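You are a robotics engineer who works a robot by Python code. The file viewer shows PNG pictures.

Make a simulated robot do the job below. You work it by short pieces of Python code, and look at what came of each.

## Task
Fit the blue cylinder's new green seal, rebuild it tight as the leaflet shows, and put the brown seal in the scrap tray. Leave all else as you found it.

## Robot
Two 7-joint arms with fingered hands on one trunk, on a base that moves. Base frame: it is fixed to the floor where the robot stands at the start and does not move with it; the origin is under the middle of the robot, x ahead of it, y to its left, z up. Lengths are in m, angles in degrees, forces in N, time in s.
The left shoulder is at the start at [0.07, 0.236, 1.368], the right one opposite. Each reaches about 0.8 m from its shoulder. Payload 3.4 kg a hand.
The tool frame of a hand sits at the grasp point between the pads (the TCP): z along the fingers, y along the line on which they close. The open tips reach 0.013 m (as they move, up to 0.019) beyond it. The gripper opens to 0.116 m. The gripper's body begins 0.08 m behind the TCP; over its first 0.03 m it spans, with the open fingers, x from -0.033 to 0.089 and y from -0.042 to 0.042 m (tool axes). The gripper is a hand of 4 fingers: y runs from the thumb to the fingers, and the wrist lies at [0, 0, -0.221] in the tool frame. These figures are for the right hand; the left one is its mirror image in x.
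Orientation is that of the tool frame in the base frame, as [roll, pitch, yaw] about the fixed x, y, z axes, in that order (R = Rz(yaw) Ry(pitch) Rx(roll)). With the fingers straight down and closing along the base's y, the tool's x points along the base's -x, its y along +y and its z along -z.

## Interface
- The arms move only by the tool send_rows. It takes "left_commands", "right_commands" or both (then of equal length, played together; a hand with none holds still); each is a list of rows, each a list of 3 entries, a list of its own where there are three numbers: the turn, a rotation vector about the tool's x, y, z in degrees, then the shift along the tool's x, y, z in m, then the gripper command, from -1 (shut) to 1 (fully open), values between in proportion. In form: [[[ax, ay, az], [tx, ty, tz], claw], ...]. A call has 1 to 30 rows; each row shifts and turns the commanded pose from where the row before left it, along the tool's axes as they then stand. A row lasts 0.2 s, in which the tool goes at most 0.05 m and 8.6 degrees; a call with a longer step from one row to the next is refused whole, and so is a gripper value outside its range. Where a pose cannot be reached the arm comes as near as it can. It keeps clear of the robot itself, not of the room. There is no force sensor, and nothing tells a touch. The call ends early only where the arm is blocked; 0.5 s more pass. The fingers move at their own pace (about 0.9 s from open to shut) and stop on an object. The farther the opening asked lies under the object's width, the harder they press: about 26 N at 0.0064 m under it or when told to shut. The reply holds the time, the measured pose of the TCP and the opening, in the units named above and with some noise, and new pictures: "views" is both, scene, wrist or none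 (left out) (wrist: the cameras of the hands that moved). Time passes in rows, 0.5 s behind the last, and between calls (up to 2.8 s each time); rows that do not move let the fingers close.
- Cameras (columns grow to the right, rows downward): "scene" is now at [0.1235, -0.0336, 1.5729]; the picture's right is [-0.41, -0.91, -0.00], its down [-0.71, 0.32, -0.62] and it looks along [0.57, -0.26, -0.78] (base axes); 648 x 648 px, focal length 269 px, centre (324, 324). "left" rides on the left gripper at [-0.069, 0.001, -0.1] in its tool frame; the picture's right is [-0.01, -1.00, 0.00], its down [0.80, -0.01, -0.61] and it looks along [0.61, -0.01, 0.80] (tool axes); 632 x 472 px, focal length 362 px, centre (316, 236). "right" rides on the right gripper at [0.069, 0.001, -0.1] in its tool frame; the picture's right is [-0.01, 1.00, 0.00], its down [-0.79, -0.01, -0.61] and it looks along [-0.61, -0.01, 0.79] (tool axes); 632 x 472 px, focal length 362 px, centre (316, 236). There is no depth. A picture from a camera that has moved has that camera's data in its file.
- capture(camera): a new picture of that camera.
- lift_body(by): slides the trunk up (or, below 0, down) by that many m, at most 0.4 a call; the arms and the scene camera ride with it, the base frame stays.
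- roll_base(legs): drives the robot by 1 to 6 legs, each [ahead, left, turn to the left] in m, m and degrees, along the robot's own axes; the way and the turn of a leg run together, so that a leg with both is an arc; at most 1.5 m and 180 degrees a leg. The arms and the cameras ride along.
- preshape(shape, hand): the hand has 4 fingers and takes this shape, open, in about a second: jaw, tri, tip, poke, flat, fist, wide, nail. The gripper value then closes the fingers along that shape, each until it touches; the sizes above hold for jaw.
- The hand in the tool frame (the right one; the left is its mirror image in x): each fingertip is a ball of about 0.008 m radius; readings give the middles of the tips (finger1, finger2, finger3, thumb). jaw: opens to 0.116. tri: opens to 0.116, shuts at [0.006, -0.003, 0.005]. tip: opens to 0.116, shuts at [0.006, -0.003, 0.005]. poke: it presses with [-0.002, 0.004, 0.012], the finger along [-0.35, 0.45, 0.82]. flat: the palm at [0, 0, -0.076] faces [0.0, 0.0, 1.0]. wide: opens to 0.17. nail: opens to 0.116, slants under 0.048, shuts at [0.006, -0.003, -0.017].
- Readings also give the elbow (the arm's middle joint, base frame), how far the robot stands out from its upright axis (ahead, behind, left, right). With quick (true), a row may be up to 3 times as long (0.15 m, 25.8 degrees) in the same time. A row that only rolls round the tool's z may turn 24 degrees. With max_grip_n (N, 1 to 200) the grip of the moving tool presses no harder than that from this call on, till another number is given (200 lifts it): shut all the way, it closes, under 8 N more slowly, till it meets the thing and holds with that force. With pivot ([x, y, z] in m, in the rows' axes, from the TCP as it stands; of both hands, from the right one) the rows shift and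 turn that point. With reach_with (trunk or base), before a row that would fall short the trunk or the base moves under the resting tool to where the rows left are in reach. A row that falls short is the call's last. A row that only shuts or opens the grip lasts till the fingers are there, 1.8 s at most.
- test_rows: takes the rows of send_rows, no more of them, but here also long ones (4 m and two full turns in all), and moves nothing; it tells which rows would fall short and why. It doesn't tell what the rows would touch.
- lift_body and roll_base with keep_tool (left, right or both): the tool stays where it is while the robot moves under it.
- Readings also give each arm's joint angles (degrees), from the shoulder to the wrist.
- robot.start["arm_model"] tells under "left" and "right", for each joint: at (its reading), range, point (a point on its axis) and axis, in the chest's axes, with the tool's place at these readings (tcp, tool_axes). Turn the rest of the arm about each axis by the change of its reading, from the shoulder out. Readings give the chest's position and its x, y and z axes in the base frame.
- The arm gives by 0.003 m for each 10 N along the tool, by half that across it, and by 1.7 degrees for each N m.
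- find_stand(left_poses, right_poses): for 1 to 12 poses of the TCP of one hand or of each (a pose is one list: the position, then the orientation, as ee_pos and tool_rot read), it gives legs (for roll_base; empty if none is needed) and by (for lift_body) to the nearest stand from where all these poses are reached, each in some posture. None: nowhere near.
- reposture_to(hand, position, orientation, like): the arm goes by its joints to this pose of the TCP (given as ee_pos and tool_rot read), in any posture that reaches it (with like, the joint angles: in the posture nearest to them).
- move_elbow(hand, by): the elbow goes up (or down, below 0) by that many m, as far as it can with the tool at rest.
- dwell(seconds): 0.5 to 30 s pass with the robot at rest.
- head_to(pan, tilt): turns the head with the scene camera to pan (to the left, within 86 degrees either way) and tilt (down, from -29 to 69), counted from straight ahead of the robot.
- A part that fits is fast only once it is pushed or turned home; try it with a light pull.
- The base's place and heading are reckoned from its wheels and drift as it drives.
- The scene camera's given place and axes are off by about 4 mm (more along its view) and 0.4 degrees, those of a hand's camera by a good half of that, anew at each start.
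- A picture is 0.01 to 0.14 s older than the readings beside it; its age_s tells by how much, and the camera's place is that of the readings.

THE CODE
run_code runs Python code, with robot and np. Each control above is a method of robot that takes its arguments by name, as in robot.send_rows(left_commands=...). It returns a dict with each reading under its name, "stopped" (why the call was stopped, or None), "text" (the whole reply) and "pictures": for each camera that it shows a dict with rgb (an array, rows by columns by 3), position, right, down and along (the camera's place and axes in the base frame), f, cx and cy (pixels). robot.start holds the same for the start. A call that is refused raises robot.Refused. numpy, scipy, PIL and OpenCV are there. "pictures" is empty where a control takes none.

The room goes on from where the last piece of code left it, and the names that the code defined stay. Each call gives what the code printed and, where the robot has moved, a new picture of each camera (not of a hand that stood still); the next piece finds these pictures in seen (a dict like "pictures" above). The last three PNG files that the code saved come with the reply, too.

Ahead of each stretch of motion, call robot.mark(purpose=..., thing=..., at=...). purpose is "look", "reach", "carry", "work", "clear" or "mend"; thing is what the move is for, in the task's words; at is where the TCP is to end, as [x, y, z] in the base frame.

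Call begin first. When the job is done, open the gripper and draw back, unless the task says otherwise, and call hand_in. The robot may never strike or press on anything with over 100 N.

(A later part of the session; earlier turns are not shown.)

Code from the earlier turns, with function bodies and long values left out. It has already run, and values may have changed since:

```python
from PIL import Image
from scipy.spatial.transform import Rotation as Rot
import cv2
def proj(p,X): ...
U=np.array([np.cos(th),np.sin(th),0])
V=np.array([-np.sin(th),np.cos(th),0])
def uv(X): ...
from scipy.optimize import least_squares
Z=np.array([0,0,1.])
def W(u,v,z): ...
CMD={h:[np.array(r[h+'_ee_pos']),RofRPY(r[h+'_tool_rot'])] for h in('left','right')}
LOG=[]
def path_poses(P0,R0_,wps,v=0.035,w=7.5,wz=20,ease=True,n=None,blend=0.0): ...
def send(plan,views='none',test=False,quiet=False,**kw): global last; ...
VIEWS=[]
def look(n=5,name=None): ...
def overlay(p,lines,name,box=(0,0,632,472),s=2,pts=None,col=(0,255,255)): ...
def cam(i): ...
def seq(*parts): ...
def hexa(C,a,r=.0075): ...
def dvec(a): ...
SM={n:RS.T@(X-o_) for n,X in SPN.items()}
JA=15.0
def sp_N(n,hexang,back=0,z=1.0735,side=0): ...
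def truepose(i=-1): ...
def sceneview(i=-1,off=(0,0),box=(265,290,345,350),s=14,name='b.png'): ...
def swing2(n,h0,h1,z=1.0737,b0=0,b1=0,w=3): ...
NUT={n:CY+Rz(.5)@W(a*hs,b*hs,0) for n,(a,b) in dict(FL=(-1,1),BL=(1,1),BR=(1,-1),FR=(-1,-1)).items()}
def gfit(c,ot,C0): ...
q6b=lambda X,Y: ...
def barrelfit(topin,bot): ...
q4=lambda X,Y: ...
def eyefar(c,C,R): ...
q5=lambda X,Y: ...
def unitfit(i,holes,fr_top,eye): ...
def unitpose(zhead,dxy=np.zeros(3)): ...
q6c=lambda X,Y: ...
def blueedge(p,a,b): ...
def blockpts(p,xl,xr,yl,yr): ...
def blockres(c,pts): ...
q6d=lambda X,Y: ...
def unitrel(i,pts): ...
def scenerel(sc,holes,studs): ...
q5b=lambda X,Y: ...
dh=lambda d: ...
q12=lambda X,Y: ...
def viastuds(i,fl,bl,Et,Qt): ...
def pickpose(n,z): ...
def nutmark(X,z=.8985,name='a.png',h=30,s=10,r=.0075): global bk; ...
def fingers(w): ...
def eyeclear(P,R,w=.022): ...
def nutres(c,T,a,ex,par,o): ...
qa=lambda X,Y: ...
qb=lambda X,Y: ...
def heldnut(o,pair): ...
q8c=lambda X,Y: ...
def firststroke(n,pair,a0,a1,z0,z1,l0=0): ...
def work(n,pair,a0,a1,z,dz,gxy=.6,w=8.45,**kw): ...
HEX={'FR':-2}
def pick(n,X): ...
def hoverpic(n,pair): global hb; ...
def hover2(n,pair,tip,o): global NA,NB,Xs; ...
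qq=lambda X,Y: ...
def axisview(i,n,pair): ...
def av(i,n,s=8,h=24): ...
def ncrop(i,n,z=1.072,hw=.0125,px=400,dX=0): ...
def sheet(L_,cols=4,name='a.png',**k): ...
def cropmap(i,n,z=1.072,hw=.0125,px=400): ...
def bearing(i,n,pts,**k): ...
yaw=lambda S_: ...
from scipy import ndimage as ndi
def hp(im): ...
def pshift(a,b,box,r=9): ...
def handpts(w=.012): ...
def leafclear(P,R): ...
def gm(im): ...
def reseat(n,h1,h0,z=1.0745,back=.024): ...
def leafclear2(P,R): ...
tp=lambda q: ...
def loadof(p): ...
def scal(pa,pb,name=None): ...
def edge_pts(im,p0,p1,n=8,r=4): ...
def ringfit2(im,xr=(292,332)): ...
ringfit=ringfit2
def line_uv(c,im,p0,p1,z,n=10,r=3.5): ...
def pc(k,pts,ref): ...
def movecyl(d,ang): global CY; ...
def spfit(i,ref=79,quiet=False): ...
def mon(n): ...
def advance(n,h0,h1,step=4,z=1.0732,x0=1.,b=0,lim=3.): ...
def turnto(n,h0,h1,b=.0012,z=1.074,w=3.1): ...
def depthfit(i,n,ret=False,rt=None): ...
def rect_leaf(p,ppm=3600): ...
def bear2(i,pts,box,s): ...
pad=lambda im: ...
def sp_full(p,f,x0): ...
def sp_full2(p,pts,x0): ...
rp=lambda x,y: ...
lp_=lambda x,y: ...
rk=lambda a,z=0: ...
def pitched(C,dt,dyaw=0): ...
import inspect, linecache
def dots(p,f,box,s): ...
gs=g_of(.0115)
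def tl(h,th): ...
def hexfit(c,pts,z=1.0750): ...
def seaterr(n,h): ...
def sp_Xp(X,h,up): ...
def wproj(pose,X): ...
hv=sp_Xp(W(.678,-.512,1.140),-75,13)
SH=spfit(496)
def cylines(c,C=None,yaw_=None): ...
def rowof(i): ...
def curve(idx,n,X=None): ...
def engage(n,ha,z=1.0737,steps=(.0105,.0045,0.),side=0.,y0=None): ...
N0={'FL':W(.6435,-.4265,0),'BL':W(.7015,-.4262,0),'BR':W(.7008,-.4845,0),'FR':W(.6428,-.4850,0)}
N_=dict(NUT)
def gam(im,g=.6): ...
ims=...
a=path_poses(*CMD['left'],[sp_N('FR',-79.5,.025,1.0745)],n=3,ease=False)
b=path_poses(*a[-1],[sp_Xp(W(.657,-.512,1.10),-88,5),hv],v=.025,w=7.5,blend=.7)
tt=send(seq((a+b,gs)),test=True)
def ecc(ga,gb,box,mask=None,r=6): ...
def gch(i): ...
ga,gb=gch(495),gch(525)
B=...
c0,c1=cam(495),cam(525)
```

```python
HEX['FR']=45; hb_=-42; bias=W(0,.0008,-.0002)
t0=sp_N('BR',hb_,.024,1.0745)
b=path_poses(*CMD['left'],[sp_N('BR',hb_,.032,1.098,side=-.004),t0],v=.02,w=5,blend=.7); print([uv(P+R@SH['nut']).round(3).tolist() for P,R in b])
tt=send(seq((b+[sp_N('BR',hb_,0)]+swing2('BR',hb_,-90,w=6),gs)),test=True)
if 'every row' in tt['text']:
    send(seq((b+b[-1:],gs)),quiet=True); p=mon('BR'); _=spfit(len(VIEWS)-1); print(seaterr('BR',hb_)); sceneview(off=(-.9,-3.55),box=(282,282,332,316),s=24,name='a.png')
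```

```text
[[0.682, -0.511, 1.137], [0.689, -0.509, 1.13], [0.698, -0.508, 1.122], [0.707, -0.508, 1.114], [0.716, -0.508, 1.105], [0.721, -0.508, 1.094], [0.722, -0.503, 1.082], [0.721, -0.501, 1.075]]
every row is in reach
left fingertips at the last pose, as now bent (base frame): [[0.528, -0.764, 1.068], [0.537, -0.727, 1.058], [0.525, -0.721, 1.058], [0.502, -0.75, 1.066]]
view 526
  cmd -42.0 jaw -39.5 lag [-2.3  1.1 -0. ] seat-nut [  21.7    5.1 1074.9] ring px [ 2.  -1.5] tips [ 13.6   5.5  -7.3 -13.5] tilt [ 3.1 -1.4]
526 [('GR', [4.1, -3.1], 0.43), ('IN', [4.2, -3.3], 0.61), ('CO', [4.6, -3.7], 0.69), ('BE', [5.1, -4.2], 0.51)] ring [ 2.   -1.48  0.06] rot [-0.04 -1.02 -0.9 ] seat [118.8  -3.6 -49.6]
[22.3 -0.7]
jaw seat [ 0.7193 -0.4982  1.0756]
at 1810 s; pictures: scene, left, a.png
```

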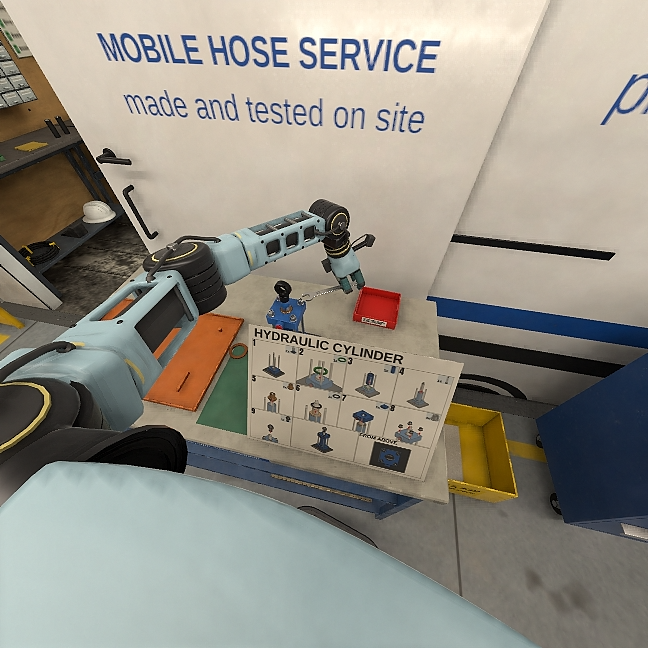

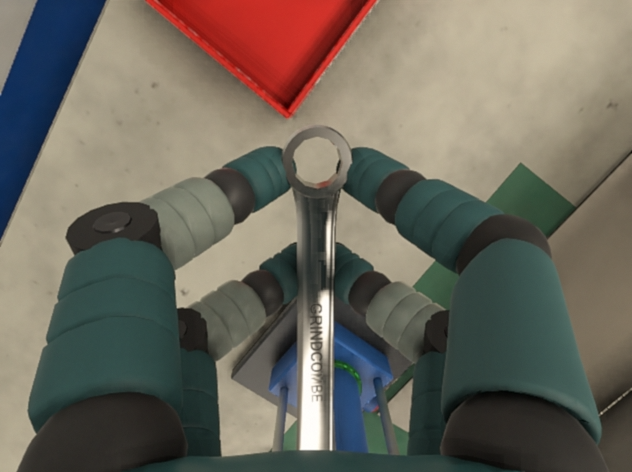

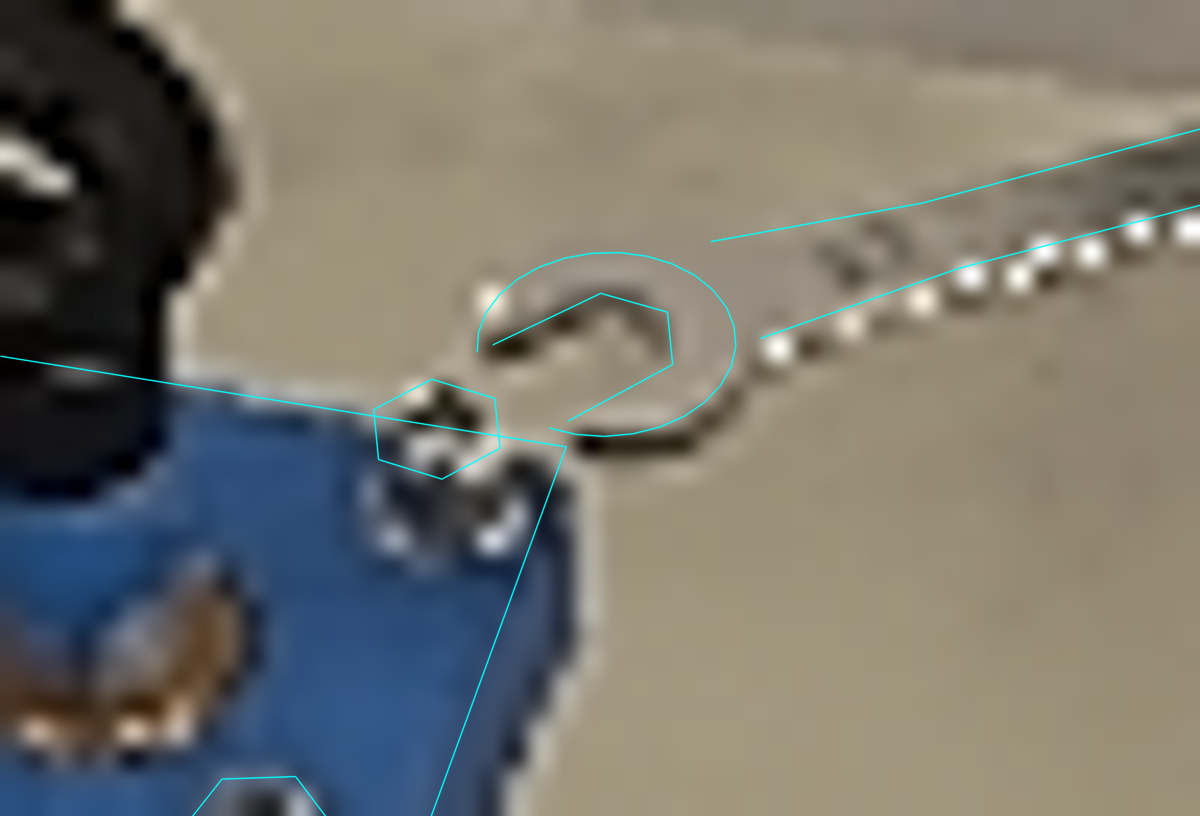

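```python
SH=spfit(526); P,R=truepose(); bias=P+R@SH['nut']-(CMD['left'][0]+CMD['left'][1]@SH['nut'])+Z*.0008; print(uv(bias)*1000)
robot.mark(purpose='work',thing='tighten the back-right flange nut with the spanner',at=[float(x) for x in sp_N('BR',-50)[0]])
ok=engage('BR',hb_,z=1.0735,steps=(.0105,.0045,-.0005)); h=hb_
if ok:
    for h2 in(-45,-47.5,-50,-52.5,-55):
        p=turnto('BR',h,h2,b=0,z=1.0735); h=h2
        if p['S']['px'][0]<-8 or p['lag']>6.5: break
```

```text
526 [('GR', [4.1, -3.1], 0.43), ('IN', [4.2, -3.3], 0.61), ('CO', [4.6, -3.7], 0.69), ('BE', [5.1, -4.2], 0.51)] ring [ 2.   -1.48  0.06] rot [-0.04 -1.02 -0.9 ] seat [118.8  -3.6 -49.6]
[-1.5692  2.3593  1.7403]
view 527
  cmd -42.0 jaw -40.0 lag [ 0.7  2.1 -2.5] seat-nut [  11.2    2.8 1072.2] ring px [ 2.4 -2.6] tips [ 13.6   5.5  -7.3 -13.5] tilt [ 3.  -1.3]
[11.6 -0.2]
view 528
  cmd -42.0 jaw -40.8 lag [-1.   1.2 -1.9] seat-nut [   3.8    0.5 1072.4] ring px [ 1.9 -2.6] tips [ 13.6   5.5  -7.3 -13.5] tilt [ 3.  -1.4]
[ 3.8 -0.5]
view 529
  cmd -42.0 jaw -41.1 lag [ 1.8  1.7 -1.5] seat-nut [   2.     0.9 1072.7] ring px [ 1.9 -3.7] tips [ 13.6   5.5  -7.3 -13.5] tilt [ 3.3 -1.8]
[2.1 0.3]
CHECK
at 1812 s; pictures: scene, left
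```

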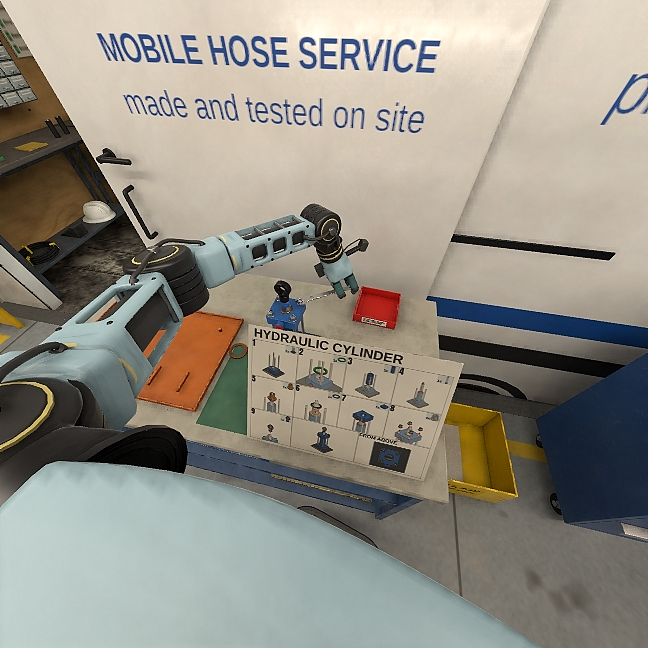

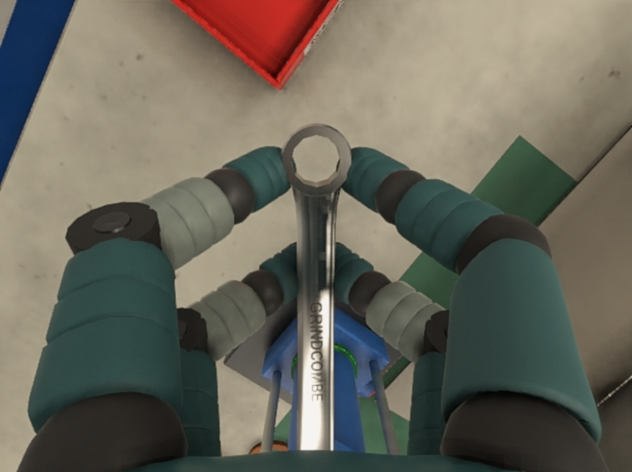

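```python
for h2 in(-45,-47.5,-50,-52.5,-55):
    p=turnto('BR',h,h2,b=.0016,z=1.074); h=h2
    if p['S']['px'][0]<-7 or p['lag']>6.5: break
```

```text
view 530
  cmd -45.0 jaw -43.9 lag [-0.1  0.8 -2.4] seat-nut [   1.7    0.2 1072.4] ring px [ 0.1 -2.2] tips [ 13.6   5.5  -5.9 -13.5] tilt [ 3.4 -1.3]
view 531
  cmd -47.5 jaw -45.4 lag [ 0.1  2.8 -2.1] seat-nut [   2.2   -0.5 1072.2] ring px [-2.8 -2.5] tips [ 15.4   4.7  -5.9 -13. ] tilt [ 4.2 -1.1]
view 532
  cmd -50.0 jaw -45.7 lag [ 0.4  6.5 -2.3] seat-nut [   2.9   -0.1 1072.2] ring px [-10.1  -2.4] tips [ 17.7   5.6  -5.3 -11.2] tilt [ 5.6 -0.7]
at 1816 s; pictures: scene, left
```

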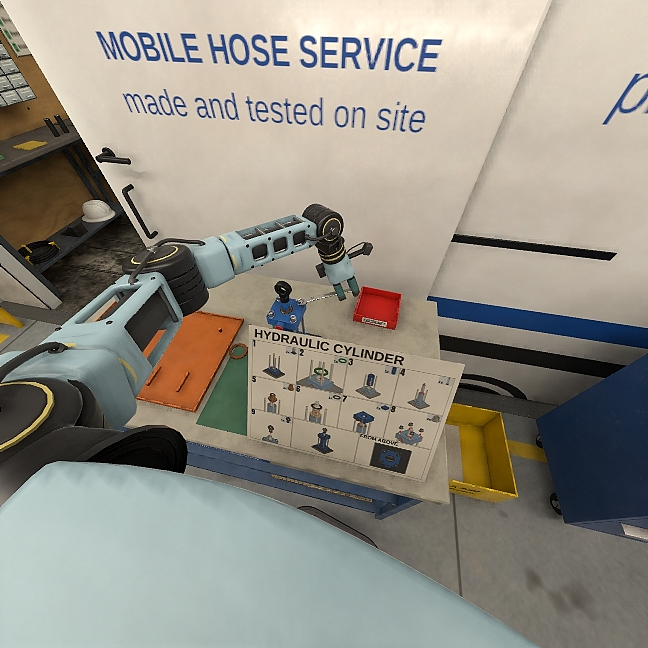

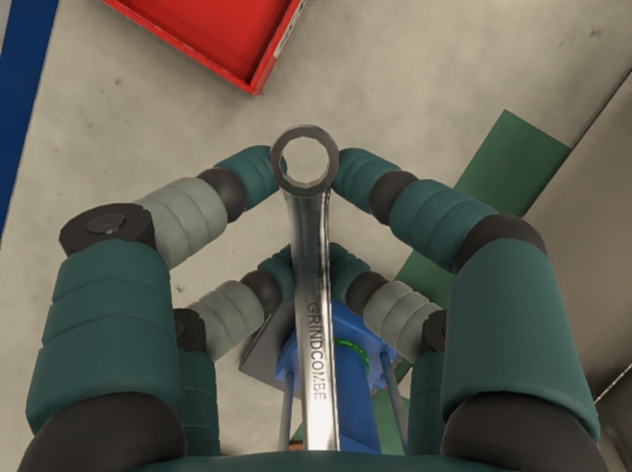

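```python
send(seq((swing2('BR',h,-43.5,z=1.074,b0=.0016,b1=.0016,w=3.5),gs)),quiet=True); p=mon('BR'); h=-43.5
Cn=W(.6432,-.4850,0); ims=[]
for i,bs in ((355,35),(358,10),(362,22),(364,34),(368,46),(374,54)):
    c=cam(i); q=proj(c,Cn+Z*1.072); box=(int(q[0])-17,int(q[1])-20,int(q[0])+17,int(q[1])+20)
    a_=overlay(c,[],None,box,8); b_=overlay(c,[proj(c,hexa(Cn+Z*z,bs)) for z in(1.0748,1.066)],None,box,8); ims.append(np.vstack([a_,b_]))
Image.fromarray(np.hstack(ims)).save('a.png')
for i in(316,347,349,355,356,358,362,374,381,383,397,403,404,456,495): print(i,rowof(i)['time_s'],end=' | ')
```

```text
view 533
  cmd -43.5 jaw -42.5 lag [ 0.5  1.1 -0.8] seat-nut [   2.2    0.4 1073.3] ring px [ 1.  -1.8] tips [ 13.4   4.2  -6.2 -14. ] tilt [ 3.2 -1.3]
316 1191.8 | 347 1349.7 | 349 1352.4 | 355 1391.0 | 356 1398.5 | 358 1407.7 | 362 1423.9 | 374 1472.1 | 381 1492.2 | 383 1500.7 | 397 1583.6 | 403 1607.3 | 404 1612.0 | 456 1709.1 | 495 1768.1 |
at 1817 s; pictures: scene, left, a.png
```

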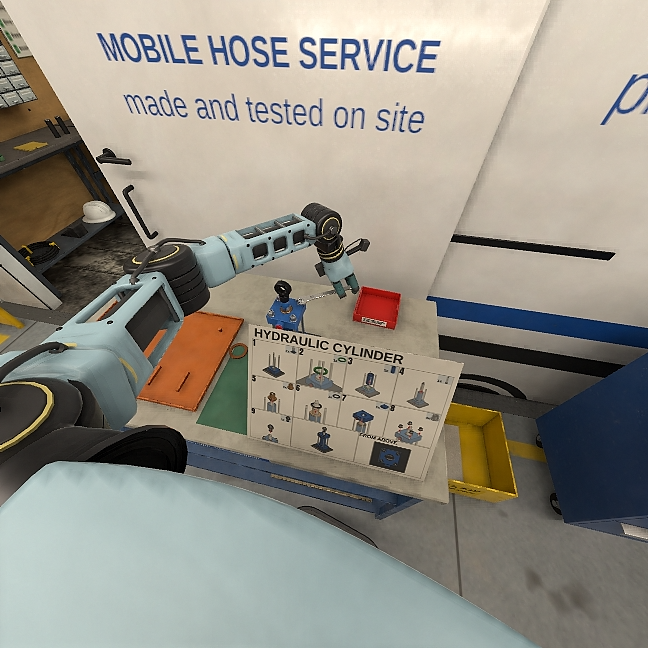

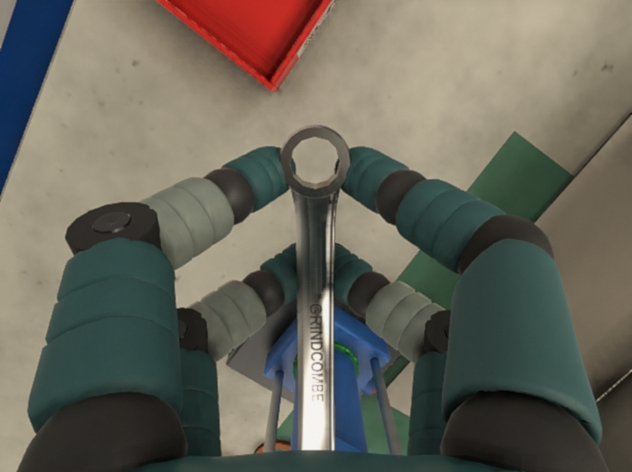

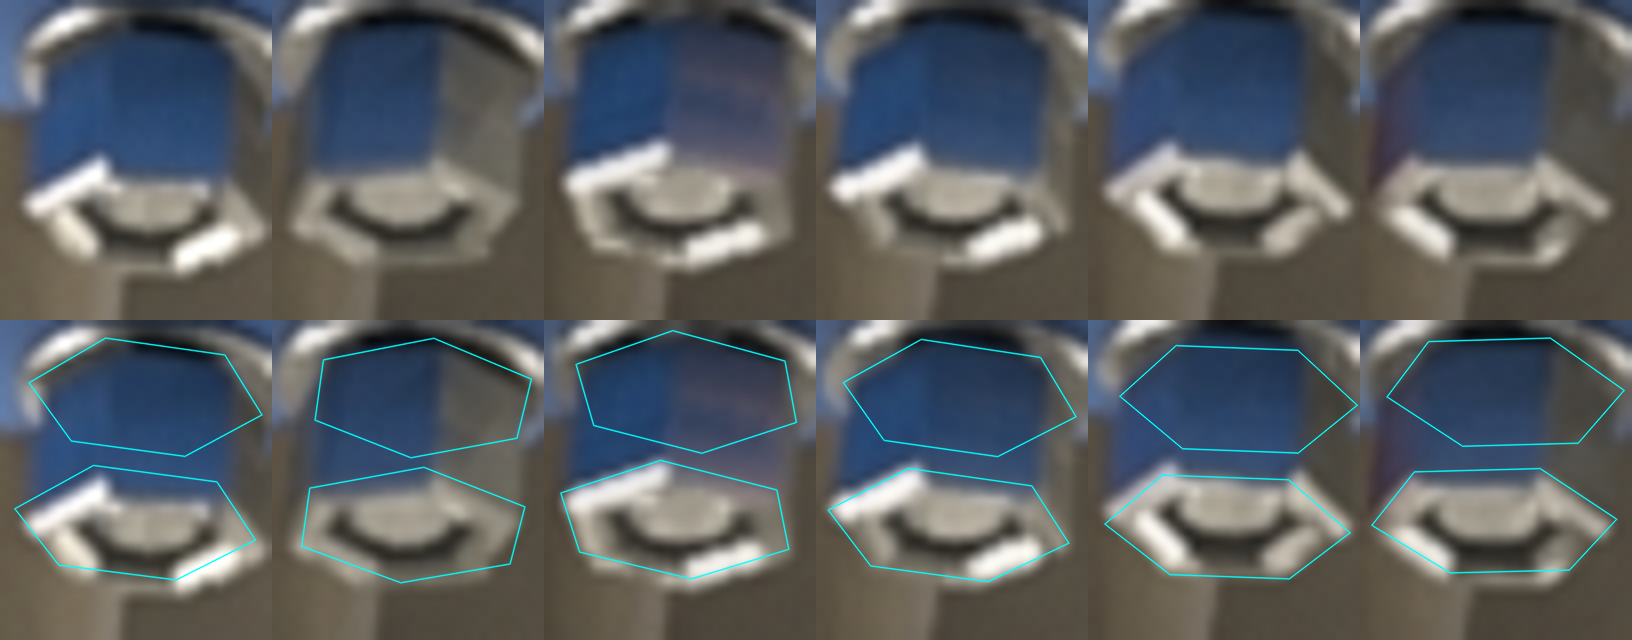

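```python
N_=dict(NUT); NUT['BR']=W(.7008,-.4845,0)
ids=(383,384,385,386,387,388,389,391,393,395,397,399,401,403)
sheet([(i,'BR') for i in ids],cols=7,px=230,hw=.0125); NUT.update(N_)
print([(i,rowof(i)['time_s']) for i in ids])
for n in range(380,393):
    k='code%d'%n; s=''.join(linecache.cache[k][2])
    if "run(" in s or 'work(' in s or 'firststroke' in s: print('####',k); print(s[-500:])
```

```text
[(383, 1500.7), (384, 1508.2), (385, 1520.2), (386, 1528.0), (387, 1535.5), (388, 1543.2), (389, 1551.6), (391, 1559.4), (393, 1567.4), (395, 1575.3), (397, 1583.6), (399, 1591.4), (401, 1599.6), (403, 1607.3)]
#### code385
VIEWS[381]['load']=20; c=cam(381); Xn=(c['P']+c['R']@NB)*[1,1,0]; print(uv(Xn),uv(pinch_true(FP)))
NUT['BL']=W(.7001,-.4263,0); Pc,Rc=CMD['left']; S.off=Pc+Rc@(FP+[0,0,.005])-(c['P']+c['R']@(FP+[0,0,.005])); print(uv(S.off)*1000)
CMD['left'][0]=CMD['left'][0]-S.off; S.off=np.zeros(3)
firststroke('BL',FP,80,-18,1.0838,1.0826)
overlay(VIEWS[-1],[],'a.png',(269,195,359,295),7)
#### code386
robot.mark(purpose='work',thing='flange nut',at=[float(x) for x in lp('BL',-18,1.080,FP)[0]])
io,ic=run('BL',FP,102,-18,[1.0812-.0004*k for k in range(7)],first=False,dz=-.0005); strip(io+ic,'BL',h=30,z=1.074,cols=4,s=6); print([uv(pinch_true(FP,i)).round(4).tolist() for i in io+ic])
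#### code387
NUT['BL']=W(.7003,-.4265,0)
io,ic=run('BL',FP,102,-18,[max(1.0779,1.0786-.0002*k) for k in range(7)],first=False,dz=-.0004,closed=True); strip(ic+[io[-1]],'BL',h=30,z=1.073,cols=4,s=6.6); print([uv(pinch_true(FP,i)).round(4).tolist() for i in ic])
at 1817 s; pictures: a.png
```

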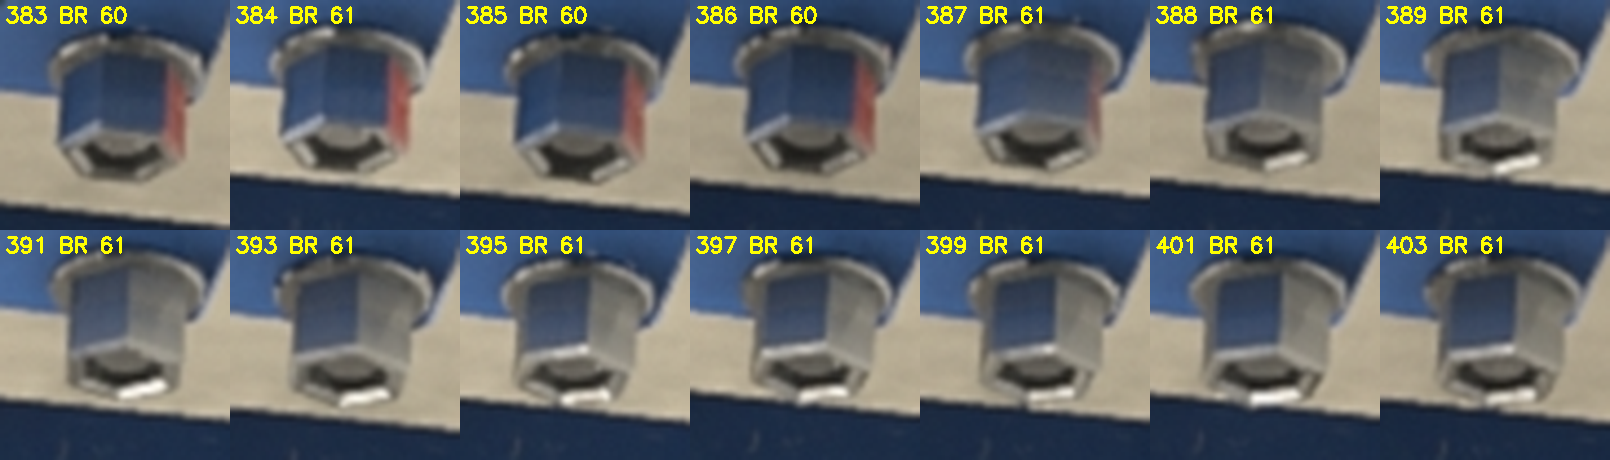

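```python
qs=np.array([r['left_joint angles'] for _,r in LOG if 'left_joint angles' in r]); rs=[r for _,r in LOG if 'left_joint angles' in r]
def feat(r):
    ch=np.array(r['chest position']); R=Rot.from_euler('xyz',r['left_tool_rot'],degrees=True).as_matrix(); P=np.array(r['left_ee_pos'])
    return np.array([(X-ch)[:2] for X in(np.array(r['left_elbow']),P-R[:,2]*.221,P)])
def tiltof(r): return np.array(r['chest axes'])[2,:2]*1000
def fitbase(t0,t1):
    sel=[r for r in rs if t0<r['time_s']<t1]; F=np.array([feat(r) for r in sel]); T=np.array([tiltof(r) for r in sel])
    f=lambda x,F:x[:2]+np.einsum('k,nkj->nj',x[2:5],F)*[1,x[5]]
    s=least_squares(lambda x:(f(x,F)-T).ravel(),[0,0,1,1,1,1],loss='cauchy',f_scale=.1); print(len(sel),s.x.round(2),np.median(np.abs(s.fun)).round(3)); return lambda r:f(s.x,feat(r)[None])[0]
base=fitbase(1100,1830)
print(rowof(82)['time_s'],rowof(88)['time_s'])
base0=fitbase(rowof(78)['time_s']-5,rowof(112)['time_s'])
def load(i,n,b,N=None):
    r=rowof(i); d=tiltof(r)-b(r); d=np.r_[d,0]; P,R=truepose(i); S_=spfit(i,quiet=True); ring=P+R@S_['rc']; X=NUT[n] if N is None else N; dd=ring-X; h=np.degrees(np.arctan2(dd@V,dd@U))
    return round(h+np.degrees(np.arctan2(SM['nut'][1],SM['rc'][0]))+JA,1),round(float(d@dvec(h+90)),2),round(float(d@dvec(h)),2),round(float(S_['px'][0]),1)
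for nm,n,ids,b,N in(('FR0','FR',range(82,86),base0,N0['FR']),('BR0','BR',range(86,89),base0,N0['BR']),('FL','FL',range(409,423),base,W(.6425,-.426,0)),('BL','BL',range(424,451),base,None),('BR','BR',list(range(469,495))+list(range(529,534)),base,None),('FR','FR',range(499,525),base,None)):
    print(nm,[tuple(float(x) for x in load(i,n,b,N)) for i in ids])
```

```text
261 [ 0.42 -1.71  2.22  0.54  1.95  0.95] 0.16
240.9 256.6
35 [ 0.24 -2.15  3.81 -0.01  1.75  0.97] 0.109
FR0 [(-87.8, -0.03, -0.17, 0.9), (-90.0, 0.08, 0.95, 1.1), (-78.0, -1.45, 0.82, 9.4), (-43.5, -0.04, 0.85, 3.6)]
BR0 [(-88.3, 0.03, -0.21, 3.5), (-75.8, -1.3, -0.49, 6.1), (-41.5, -0.01, 0.01, 4.0)]
FL [(148.3, -0.08, 0.19, 2.9), (148.4, -0.13, 0.28, 2.1), (112.6, -0.02, 0.89, 1.7), (93.0, 0.02, 0.46, 1.8), (67.5, -0.09, 0.76, 2.1), (43.2, 0.1, 0.6, 2.1), (32.5, 0.06, 1.65, 2.0), (157.1, -0.18, -0.21, 1.9), (151.7, 0.06, -0.07, 1.8), (117.1, -0.0, 0.18, 1.6), (105.2, 0.09, 0.6, 1.7), (97.3, 3.84, 0.83, -14.8), (97.5, 3.84, 0.84, -18.7), (103.6, 0.05, 0.3, 0.2)]
BL [(107.5, -0.1, 0.85, 1.6), (104.0, 0.06, -0.19, 1.1), (100.4, 0.26, -0.24, 0.4), (96.3, 0.21, -0.13, 0.5), (92.1, 0.28, -0.27, 0.8), (88.2, 0.38, -0.11, 0.9), (84.1, 0.28, 0.06, 0.4), (78.2, 0.42, 0.48, -0.2), (72.7, 0.71, 0.36, -0.6), (70.3, 3.38, -0.34, -14.4), (78.1, -0.52, -0.07, 0.9), (80.7, -0.51, 0.12, 0.9), (83.3, -0.57, 0.01, 1.8), (86.1, -0.47, -0.21, 1.8), (88.3, -0.47, 0.22, 1.9), (90.6, -0.45, 0.07, 1.9), (93.3, -0.43, 0.14, 1.4), (96.0, -0.41, 0.2, 1.4), (98.8, -0.42, 0.27, 0.8), (101.0, -0.37, 0.13, 0.8), (86.9, 0.26, -0.15, 0.9), (79.1, 0.32, 0.04, -0.2), (73.7, 0.42, 0.38, -0.2), (71.3, 0.45, 0.49, -0.4), (70.3, 1.67, -0.32, -3.2), (69.7, 2.94, -0.8, -9.3), (72.0, 0.09, -0.0, 0.3)]
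BR [(22.9, 0.05, -0.06, 1.6), (16.7, -0.07, 0.25, 2.5), (11.0, 0.03, 0.46, 1.2), (4.5, 0.07, 0.04, 1.0), (-1.0, 0.11, 0.47, 0.5), (-7.0, 0.01, -0.04, 0.8), (-13.1, 0.1, 0.69, 1.1), (-19.1, 0.06, 0.39, 1.3), (-25.4, 0.18, 0.8, 1.8), (-31.7, 0.17, 0.23, 1.3), (-37.5, 0.18, -0.15, 1.3), (-43.1, 0.17, 0.15, 1.3), (-49.3, 0.29, -0.15, 1.6), (-54.9, 0.29, -0.08, 0.9), (-60.6, 0.31, -0.1, 0.6), (-66.8, 0.55, 0.06, 0.8), (-72.6, 0.66, -0.2, 0.4), (-78.5, 0.69, -0.16, -0.2), (-85.1, 0.89, -0.31, 0.0), (-90.5, 0.94, -0.07, -0.2), (-95.8, 1.02, 0.16, -1.0), (-99.7, 1.06, 0.1, -1.0), (-102.8, 1.12, -0.25, -0.8), (-104.8, 2.3, 0.01, -2.6), (-105.1, 4.05, -0.18, -13.8), (-102.9, 0.13, 0.3, 0.1), (-41.1, 0.14, 0.48, 1.9), (-43.9, 0.44, 0.03, 0.1), (-45.4, 1.27, 0.08, -2.8), (-45.7, 2.74, 0.13, -10.1), (-42.5, 0.24, -0.03, 1.0)]
FR [(-61.3, 0.16, 0.21, 0.8), (-65.6, 0.91, 0.29, -2.1), (-70.2, 1.39, 0.59, -4.3), (-72.8, 1.41, 0.42, -4.3), (-76.4, 1.54, 0.2, -4.0), (-79.3, 1.66, 0.1, -4.3), (-82.3, 1.75, -0.11, -4.7), (-15.9, -0.01, 0.03, 2.5), (-17.7, 0.06, 0.0, 2.5), (-18.0, 0.06, 0.17, 2.5), (-18.5, 0.06, 0.19, 1.8), (-22.6, 1.44, 0.02, -4.3), (-27.0, 1.7, 0.08, -5.1), (-32.2, 1.92, 0.39, -5.1), (-36.5, 1.96, 0.24, -6.2), (-41.3, 2.06, 0.22, -6.2), (-46.5, 2.36, 0.23, -6.7), (-51.8, 2.57, 0.66, -8.7), (-56.8, 2.63, 0.54, -8.6), (-60.9, 2.79, 0.26, -11.4), (-65.4, 3.02, 0.22, -11.8), (-69.0, 3.18, 0.34, -13.7), (-73.2, 3.19, -0.08, -13.6), (-76.8, 3.28, 0.11, -14.0), (-81.2, 3.53, 0.21, -13.4), (-79.1, 0.43, 0.56, -0.2)]
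at 1817 s; pictures: none, as the robot has not moved
```

```python
from scipy.optimize import minimize
def depth2(i,C0,zt0):
    "top views: hex outline (outer edge) against the stud's round tip; returns the depth from the offset and from the sizes"
    VIEWS[i].setdefault('load',20); c=cam(i); g=VIEWS[i]['rgb'].astype(float).mean(2); gs_=ndi.spline_filter(g)
    samp=lambda X:ndi.map_coordinates(gs_,(proj(c,X)[:,::-1]-.5).T,order=3,prefilter=False); t=np.linspace(.15,.85,8); zs=1.0739
    def hexp(x,r,z):
        k=np.radians(x[2]+np.arange(7)*60); Cn=np.outer(np.cos(k),U)+np.outer(np.sin(k),V); E=(Cn[:-1,None]*(1-t)[None,:,None]+Cn[1:,None]*t[None,:,None]).reshape(-1,3)
        return C0*[1,1,0]+W(x[0]/1e3,x[1]/1e3,z)+E*r/1e3
    a=np.radians(np.arange(0,360,10)); E=np.outer(np.cos(a),U)+np.outer(np.sin(a),V)
    tp=lambda y,dr:C0*[1,1,0]+W(y[0]/1e3,y[1]/1e3,zs)+E*(y[2]+dr)/1e3
    st=lambda y:-np.median(samp(tp(y,-.35))-samp(tp(y,.35)))-np.mean(samp(tp(y,-.35))-samp(tp(y,.35)))
    y0=min(([p,q,3.1] for p in np.arange(-3,3.1,.4) for q in np.arange(-3,3.1,.4)),key=st); y=minimize(st,y0,method='Nelder-Mead',options=dict(initial_simplex=np.vstack([y0,y0+np.eye(3)*.15]))).x
    sc=lambda x:-(samp(hexp(x,x[3],zs))-.5*samp(hexp(x,x[3]-1.2,zs))-.5*samp(hexp(x,x[3]+1.2,zs))).mean()
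    x0=min(([y[0]+p,y[1]+q,k,6.9] for p in np.arange(-2,2.1,.5) for q in np.arange(-2,2.1,.5) for k in range(0,60,8)),key=sc)
    x=minimize(sc,x0,method='Nelder-Mead',options=dict(initial_simplex=np.vstack([x0,x0+np.diag([.3,.3,4,.2])]))).x
    o=c['P']+c['R']@np.array([-.069,0,-.1]); C=C0*[1,1,0]+W(y[0]/1e3,y[1]/1e3,zs); d=(C-o); hd=d*[1,1,0]; tn=np.linalg.norm(hd)/-d[2]; hd/=np.linalg.norm(hd); off=W(x[0]-y[0],x[1]-y[1],0)
    return i,round(x[2]%60),round(float(off@hd/tn),2),round(float(off@np.cross(Z,hd)),2),round(x[3]/y[2],3),round(-sc(x))
for n,ids in(('FR',(296,297,298,299,300,302,303,304,305,306,307,308,310,312,313,315)),('FL',range(325,344))):
    print(n,[tuple(float(v) for v in depth2(i,N0[n],0)) for i in ids if VIEWS[i]['w']>.02])
```

```text
FR [(296.0, 44.0, 6.85, -0.12, 2.328, 53.0), (297.0, 43.0, 6.69, -0.01, 2.28, 45.0), (298.0, 44.0, 5.58, -0.17, 2.188, 43.0), (299.0, 44.0, 5.31, -0.14, 2.217, 50.0), (300.0, 42.0, 5.4, -0.05, 2.259, 55.0), (302.0, 44.0, 4.86, -0.06, 2.22, 53.0), (303.0, 45.0, 3.76, -0.05, 2.203, 50.0), (304.0, 44.0, 3.43, 0.05, 2.208, 51.0), (305.0, 48.0, 2.57, -0.06, 2.191, 50.0), (306.0, 47.0, 2.33, -0.01, 2.203, 55.0), (307.0, 45.0, 1.99, -0.06, 2.159, 43.0), (308.0, 42.0, 1.64, -0.08, 2.147, 51.0), (310.0, 47.0, 1.43, 0.02, 2.175, 60.0), (312.0, 24.0, -0.46, -0.1, 2.123, 50.0), (313.0, 23.0, -0.43, -0.03, 2.109, 51.0), (315.0, 36.0, 0.8, -0.01, 2.17, 53.0)]
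FL [(325.0, 14.0, -3.18, -3.63, 2.587, 29.0), (326.0, 10.0, 0.54, -2.97, 2.58, 28.0), (327.0, 58.0, 6.09, -1.41, 2.623, 16.0), (328.0, 47.0, -2.59, -2.35, 2.497, 18.0), (329.0, 0.0, -0.02, -2.33, 2.579, 20.0), (330.0, 43.0, -1.86, -1.74, 2.302, 16.0), (332.0, 50.0, -0.86, -2.43, 2.55, 17.0), (333.0, 45.0, 1.21, 1.02, 2.32, 22.0), (334.0, 2.0, 1.27, -2.23, 2.429, 19.0), (335.0, 59.0, 0.44, -2.33, 2.461, 18.0), (336.0, 1.0, 0.36, -2.37, 2.43, 18.0), (337.0, 7.0, -8.96, -2.07, 1.933, 16.0), (338.0, 59.0, 0.32, -2.21, 2.474, 13.0), (340.0, 38.0, -0.42, -0.23, 2.214, 24.0), (342.0, 9.0, -1.99, 0.05, 2.244, 40.0), (343.0, 19.0, 0.52, 0.29, 2.473, 24.0)]
at 1817 s; pictures: none, as the robot has not moved
```

```python
N_=dict(NUT); NUT.update(N0); NUT['BL']=W(.7003,-.4265,0)
def psiof(i): R=VIEWS[i]['meas'][1]; return round(np.degrees(np.arctan2(-(R[:,0]@V),-(R[:,0]@U))))
def sheet2(ids,n,name,cols=8,px=200,g=.8):
    ims=[]
    for i in ids:
        im=gam(ncrop(i,n,z=1.074,px=px,hw=.0135),g); im[:28]=0; cv2.putText(im,'%d psi %d'%(i,psiof(i)),(5,22),cv2.FONT_HERSHEY_SIMPLEX,.7,(255,255,0),2); ims.append(im)
    while len(ims)%cols: ims.append(ims[0]*0)
    Image.fromarray(np.vstack([np.hstack(ims[i:i+cols]) for i in range(0,len(ims),cols)])).save(name)
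sheet2(range(381,405),'BL','a.png'); sheet2(range(348,376),'BR','b.png'); NUT['FL']=W(.6425,-.4262,0); sheet2(range(322,345),'FL','c.png'); NUT.update(N_)
```

```text
at 1817 s; pictures: a.png, b.png, c.png
```

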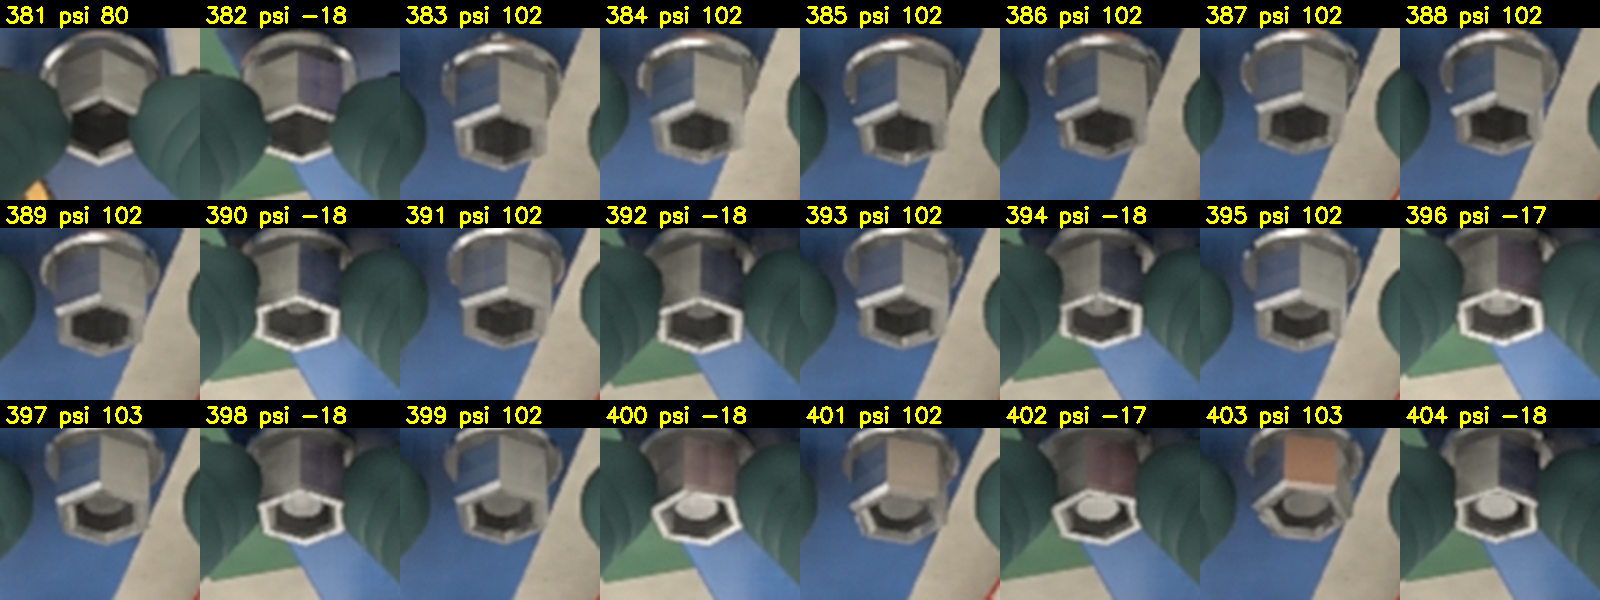

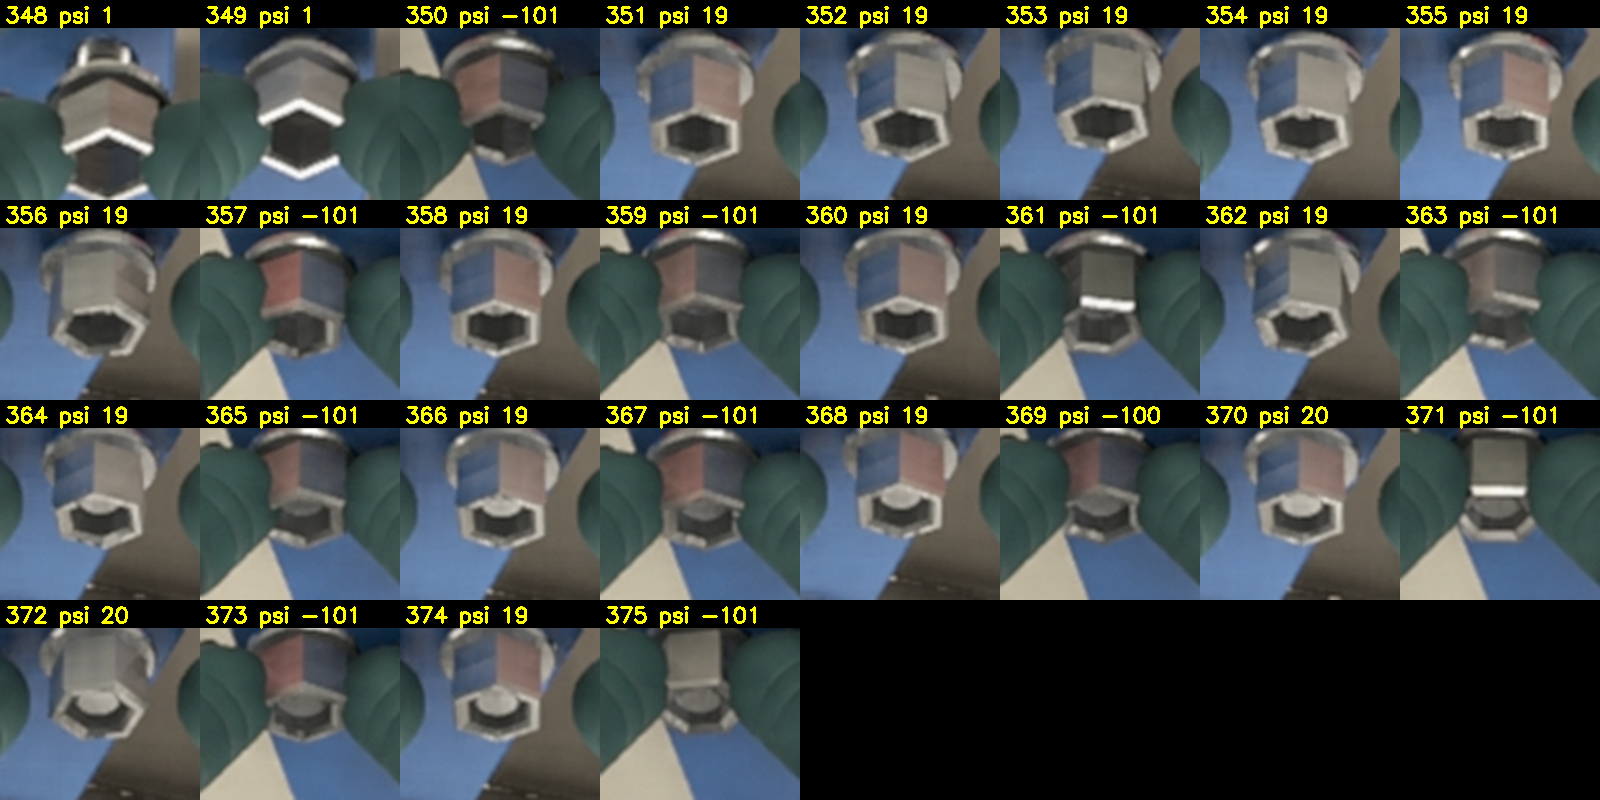

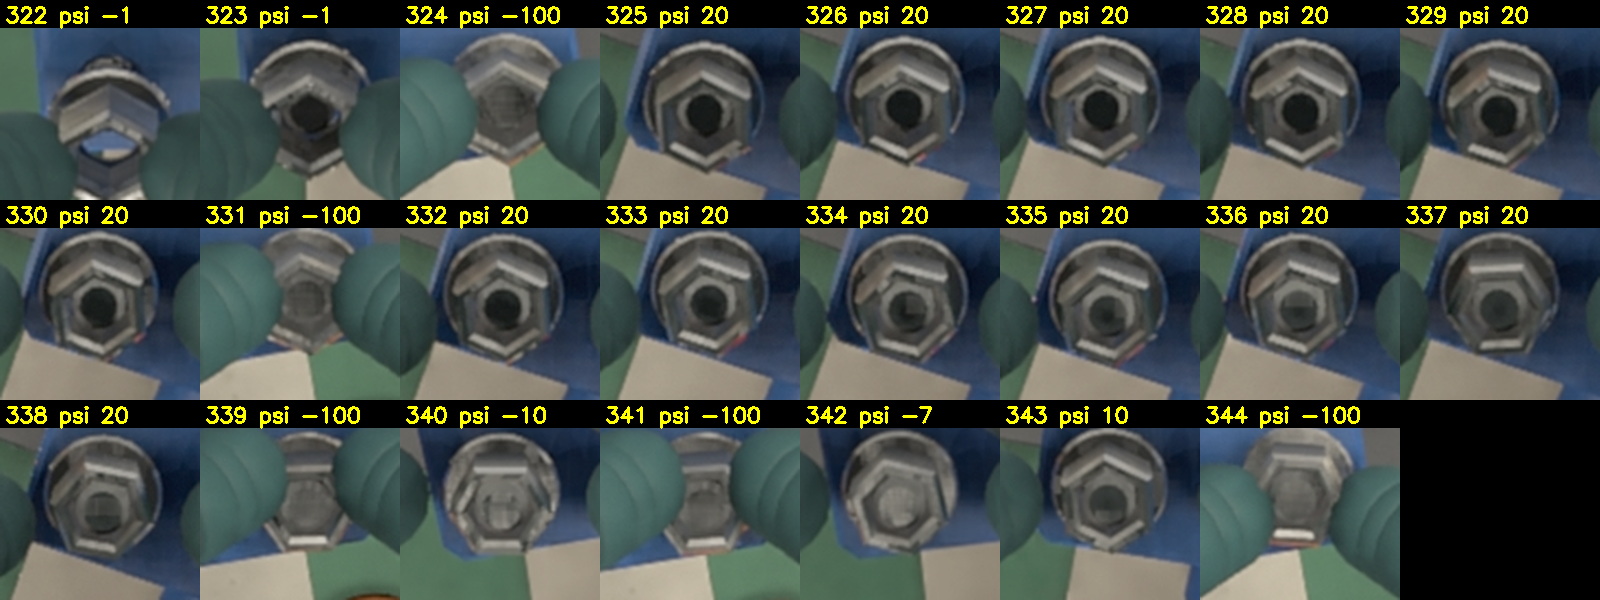

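```python
for h2 in(-38,-35,-32):
    send(seq((swing2('BR',h,h2,z=1.074,b0=.0016,b1=.0016,w=3.1),gs)),quiet=True); p=mon('BR'); h=h2
    qs=np.array([r['left_joint angles'] for _,r in LOG if 'left_joint angles' in r]); rs=[r for _,r in LOG if 'left_joint angles' in r]
    print('   load',load(len(VIEWS)-1,'BR',base))
```

```text
view 534
  cmd -38.0 jaw -37.4 lag [ 1.1 -0.  -1.7] seat-nut [   3.    -0.  1075.2] ring px [ 0.9 -2.5] tips [ 13.4   4.8  -6.2 -14.6] tilt [ 2.7 -1.5]
   load (np.float64(-37.4), -0.32, -0.06, 0.9)
view 535
  cmd -35.0 jaw -35.1 lag [-0.3 -1.3 -2.1] seat-nut [   1.5   -0.8 1075.2] ring px [ 3.1 -2.3] tips [ 13.    5.2  -6.2 -14.6] tilt [ 2.3 -1.6]
   load (np.float64(-35.1), -0.73, -0.17, 3.1)
view 536
  cmd -32.0 jaw -32.3 lag [ 0.5 -1.7 -1.4] seat-nut [   2.    -0.9 1075.9] ring px [ 3.6 -1.4] tips [ 13.    5.2  -6.2 -13.4] tilt [ 2.1 -1.5]
   load (np.float64(-32.3), -0.85, -0.4, 3.6)
at 1821 s; pictures: scene, left
```

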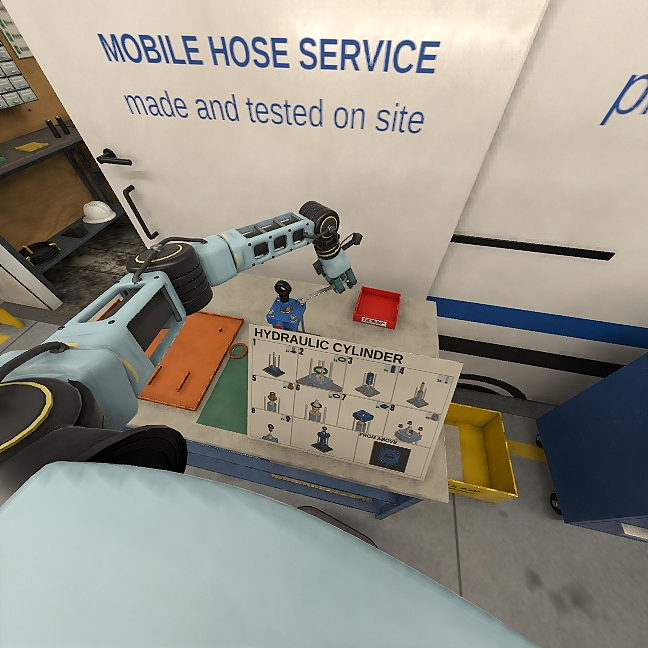

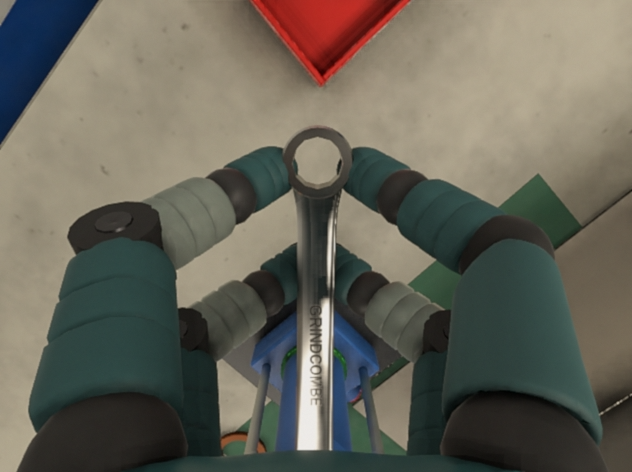

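```python
def loadnow(n):
    global qs,rs
    qs=np.array([r['left_joint angles'] for _,r in LOG if 'left_joint angles' in r]); rs=[r for _,r in LOG if 'left_joint angles' in r]
    x=tuple(float(v) for v in load(len(VIEWS)-1,n,base)); print('   load',x); return x
for h2 in(-45,-48,-50):
    p=turnto('BR',h,h2,b=.0014,z=1.0732,w=4); h=h2; x=loadnow('BR')
    if x[1]>2.6: break
send(seq((swing2('BR',h,-43,z=1.0735,b0=.0014,b1=.0014,w=3.6),gs)),quiet=True); p=mon('BR'); h=-43
```

```text
view 537
  cmd -45.0 jaw -42.8 lag [-0.   3.3 -2.1] seat-nut [   1.9    0.1 1073.8] ring px [-2.  -2.6] tips [ 15.2   5.2  -6.2 -13.4] tilt [ 3.9 -1.3]
   load (-42.8, 0.9, 0.22, -2.0)
view 538
  cmd -48.0 jaw -45.0 lag [ 0.4  5.1 -2.1] seat-nut [   2.3    0.5 1074.3] ring px [-2.9 -2.5] tips [ 15.2   5.2  -6.2 -13.4] tilt [ 4.5 -0.7]
   load (-45.0, 1.68, -0.19, -2.9)
view 539
  cmd -50.0 jaw -46.1 lag [-0.3  5.3 -2.6] seat-nut [   1.6    9.1 1074. ] ring px [-10.2  -3.9] tips [ 16.9   6.6  -6.2 -11.6] tilt [ 5.7 -0.7]
   load (-46.1, 2.84, 0.15, -10.2)
view 540
  cmd -43.0 jaw -41.9 lag [ 1.3  1.1 -2. ] seat-nut [   3.2   -0.5 1074.3] ring px [ 0.7 -3.3] tips [ 13.7   5.4  -6.2 -13.8] tilt [ 3.1 -1.3]
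at 1826 s; pictures: scene, left
```

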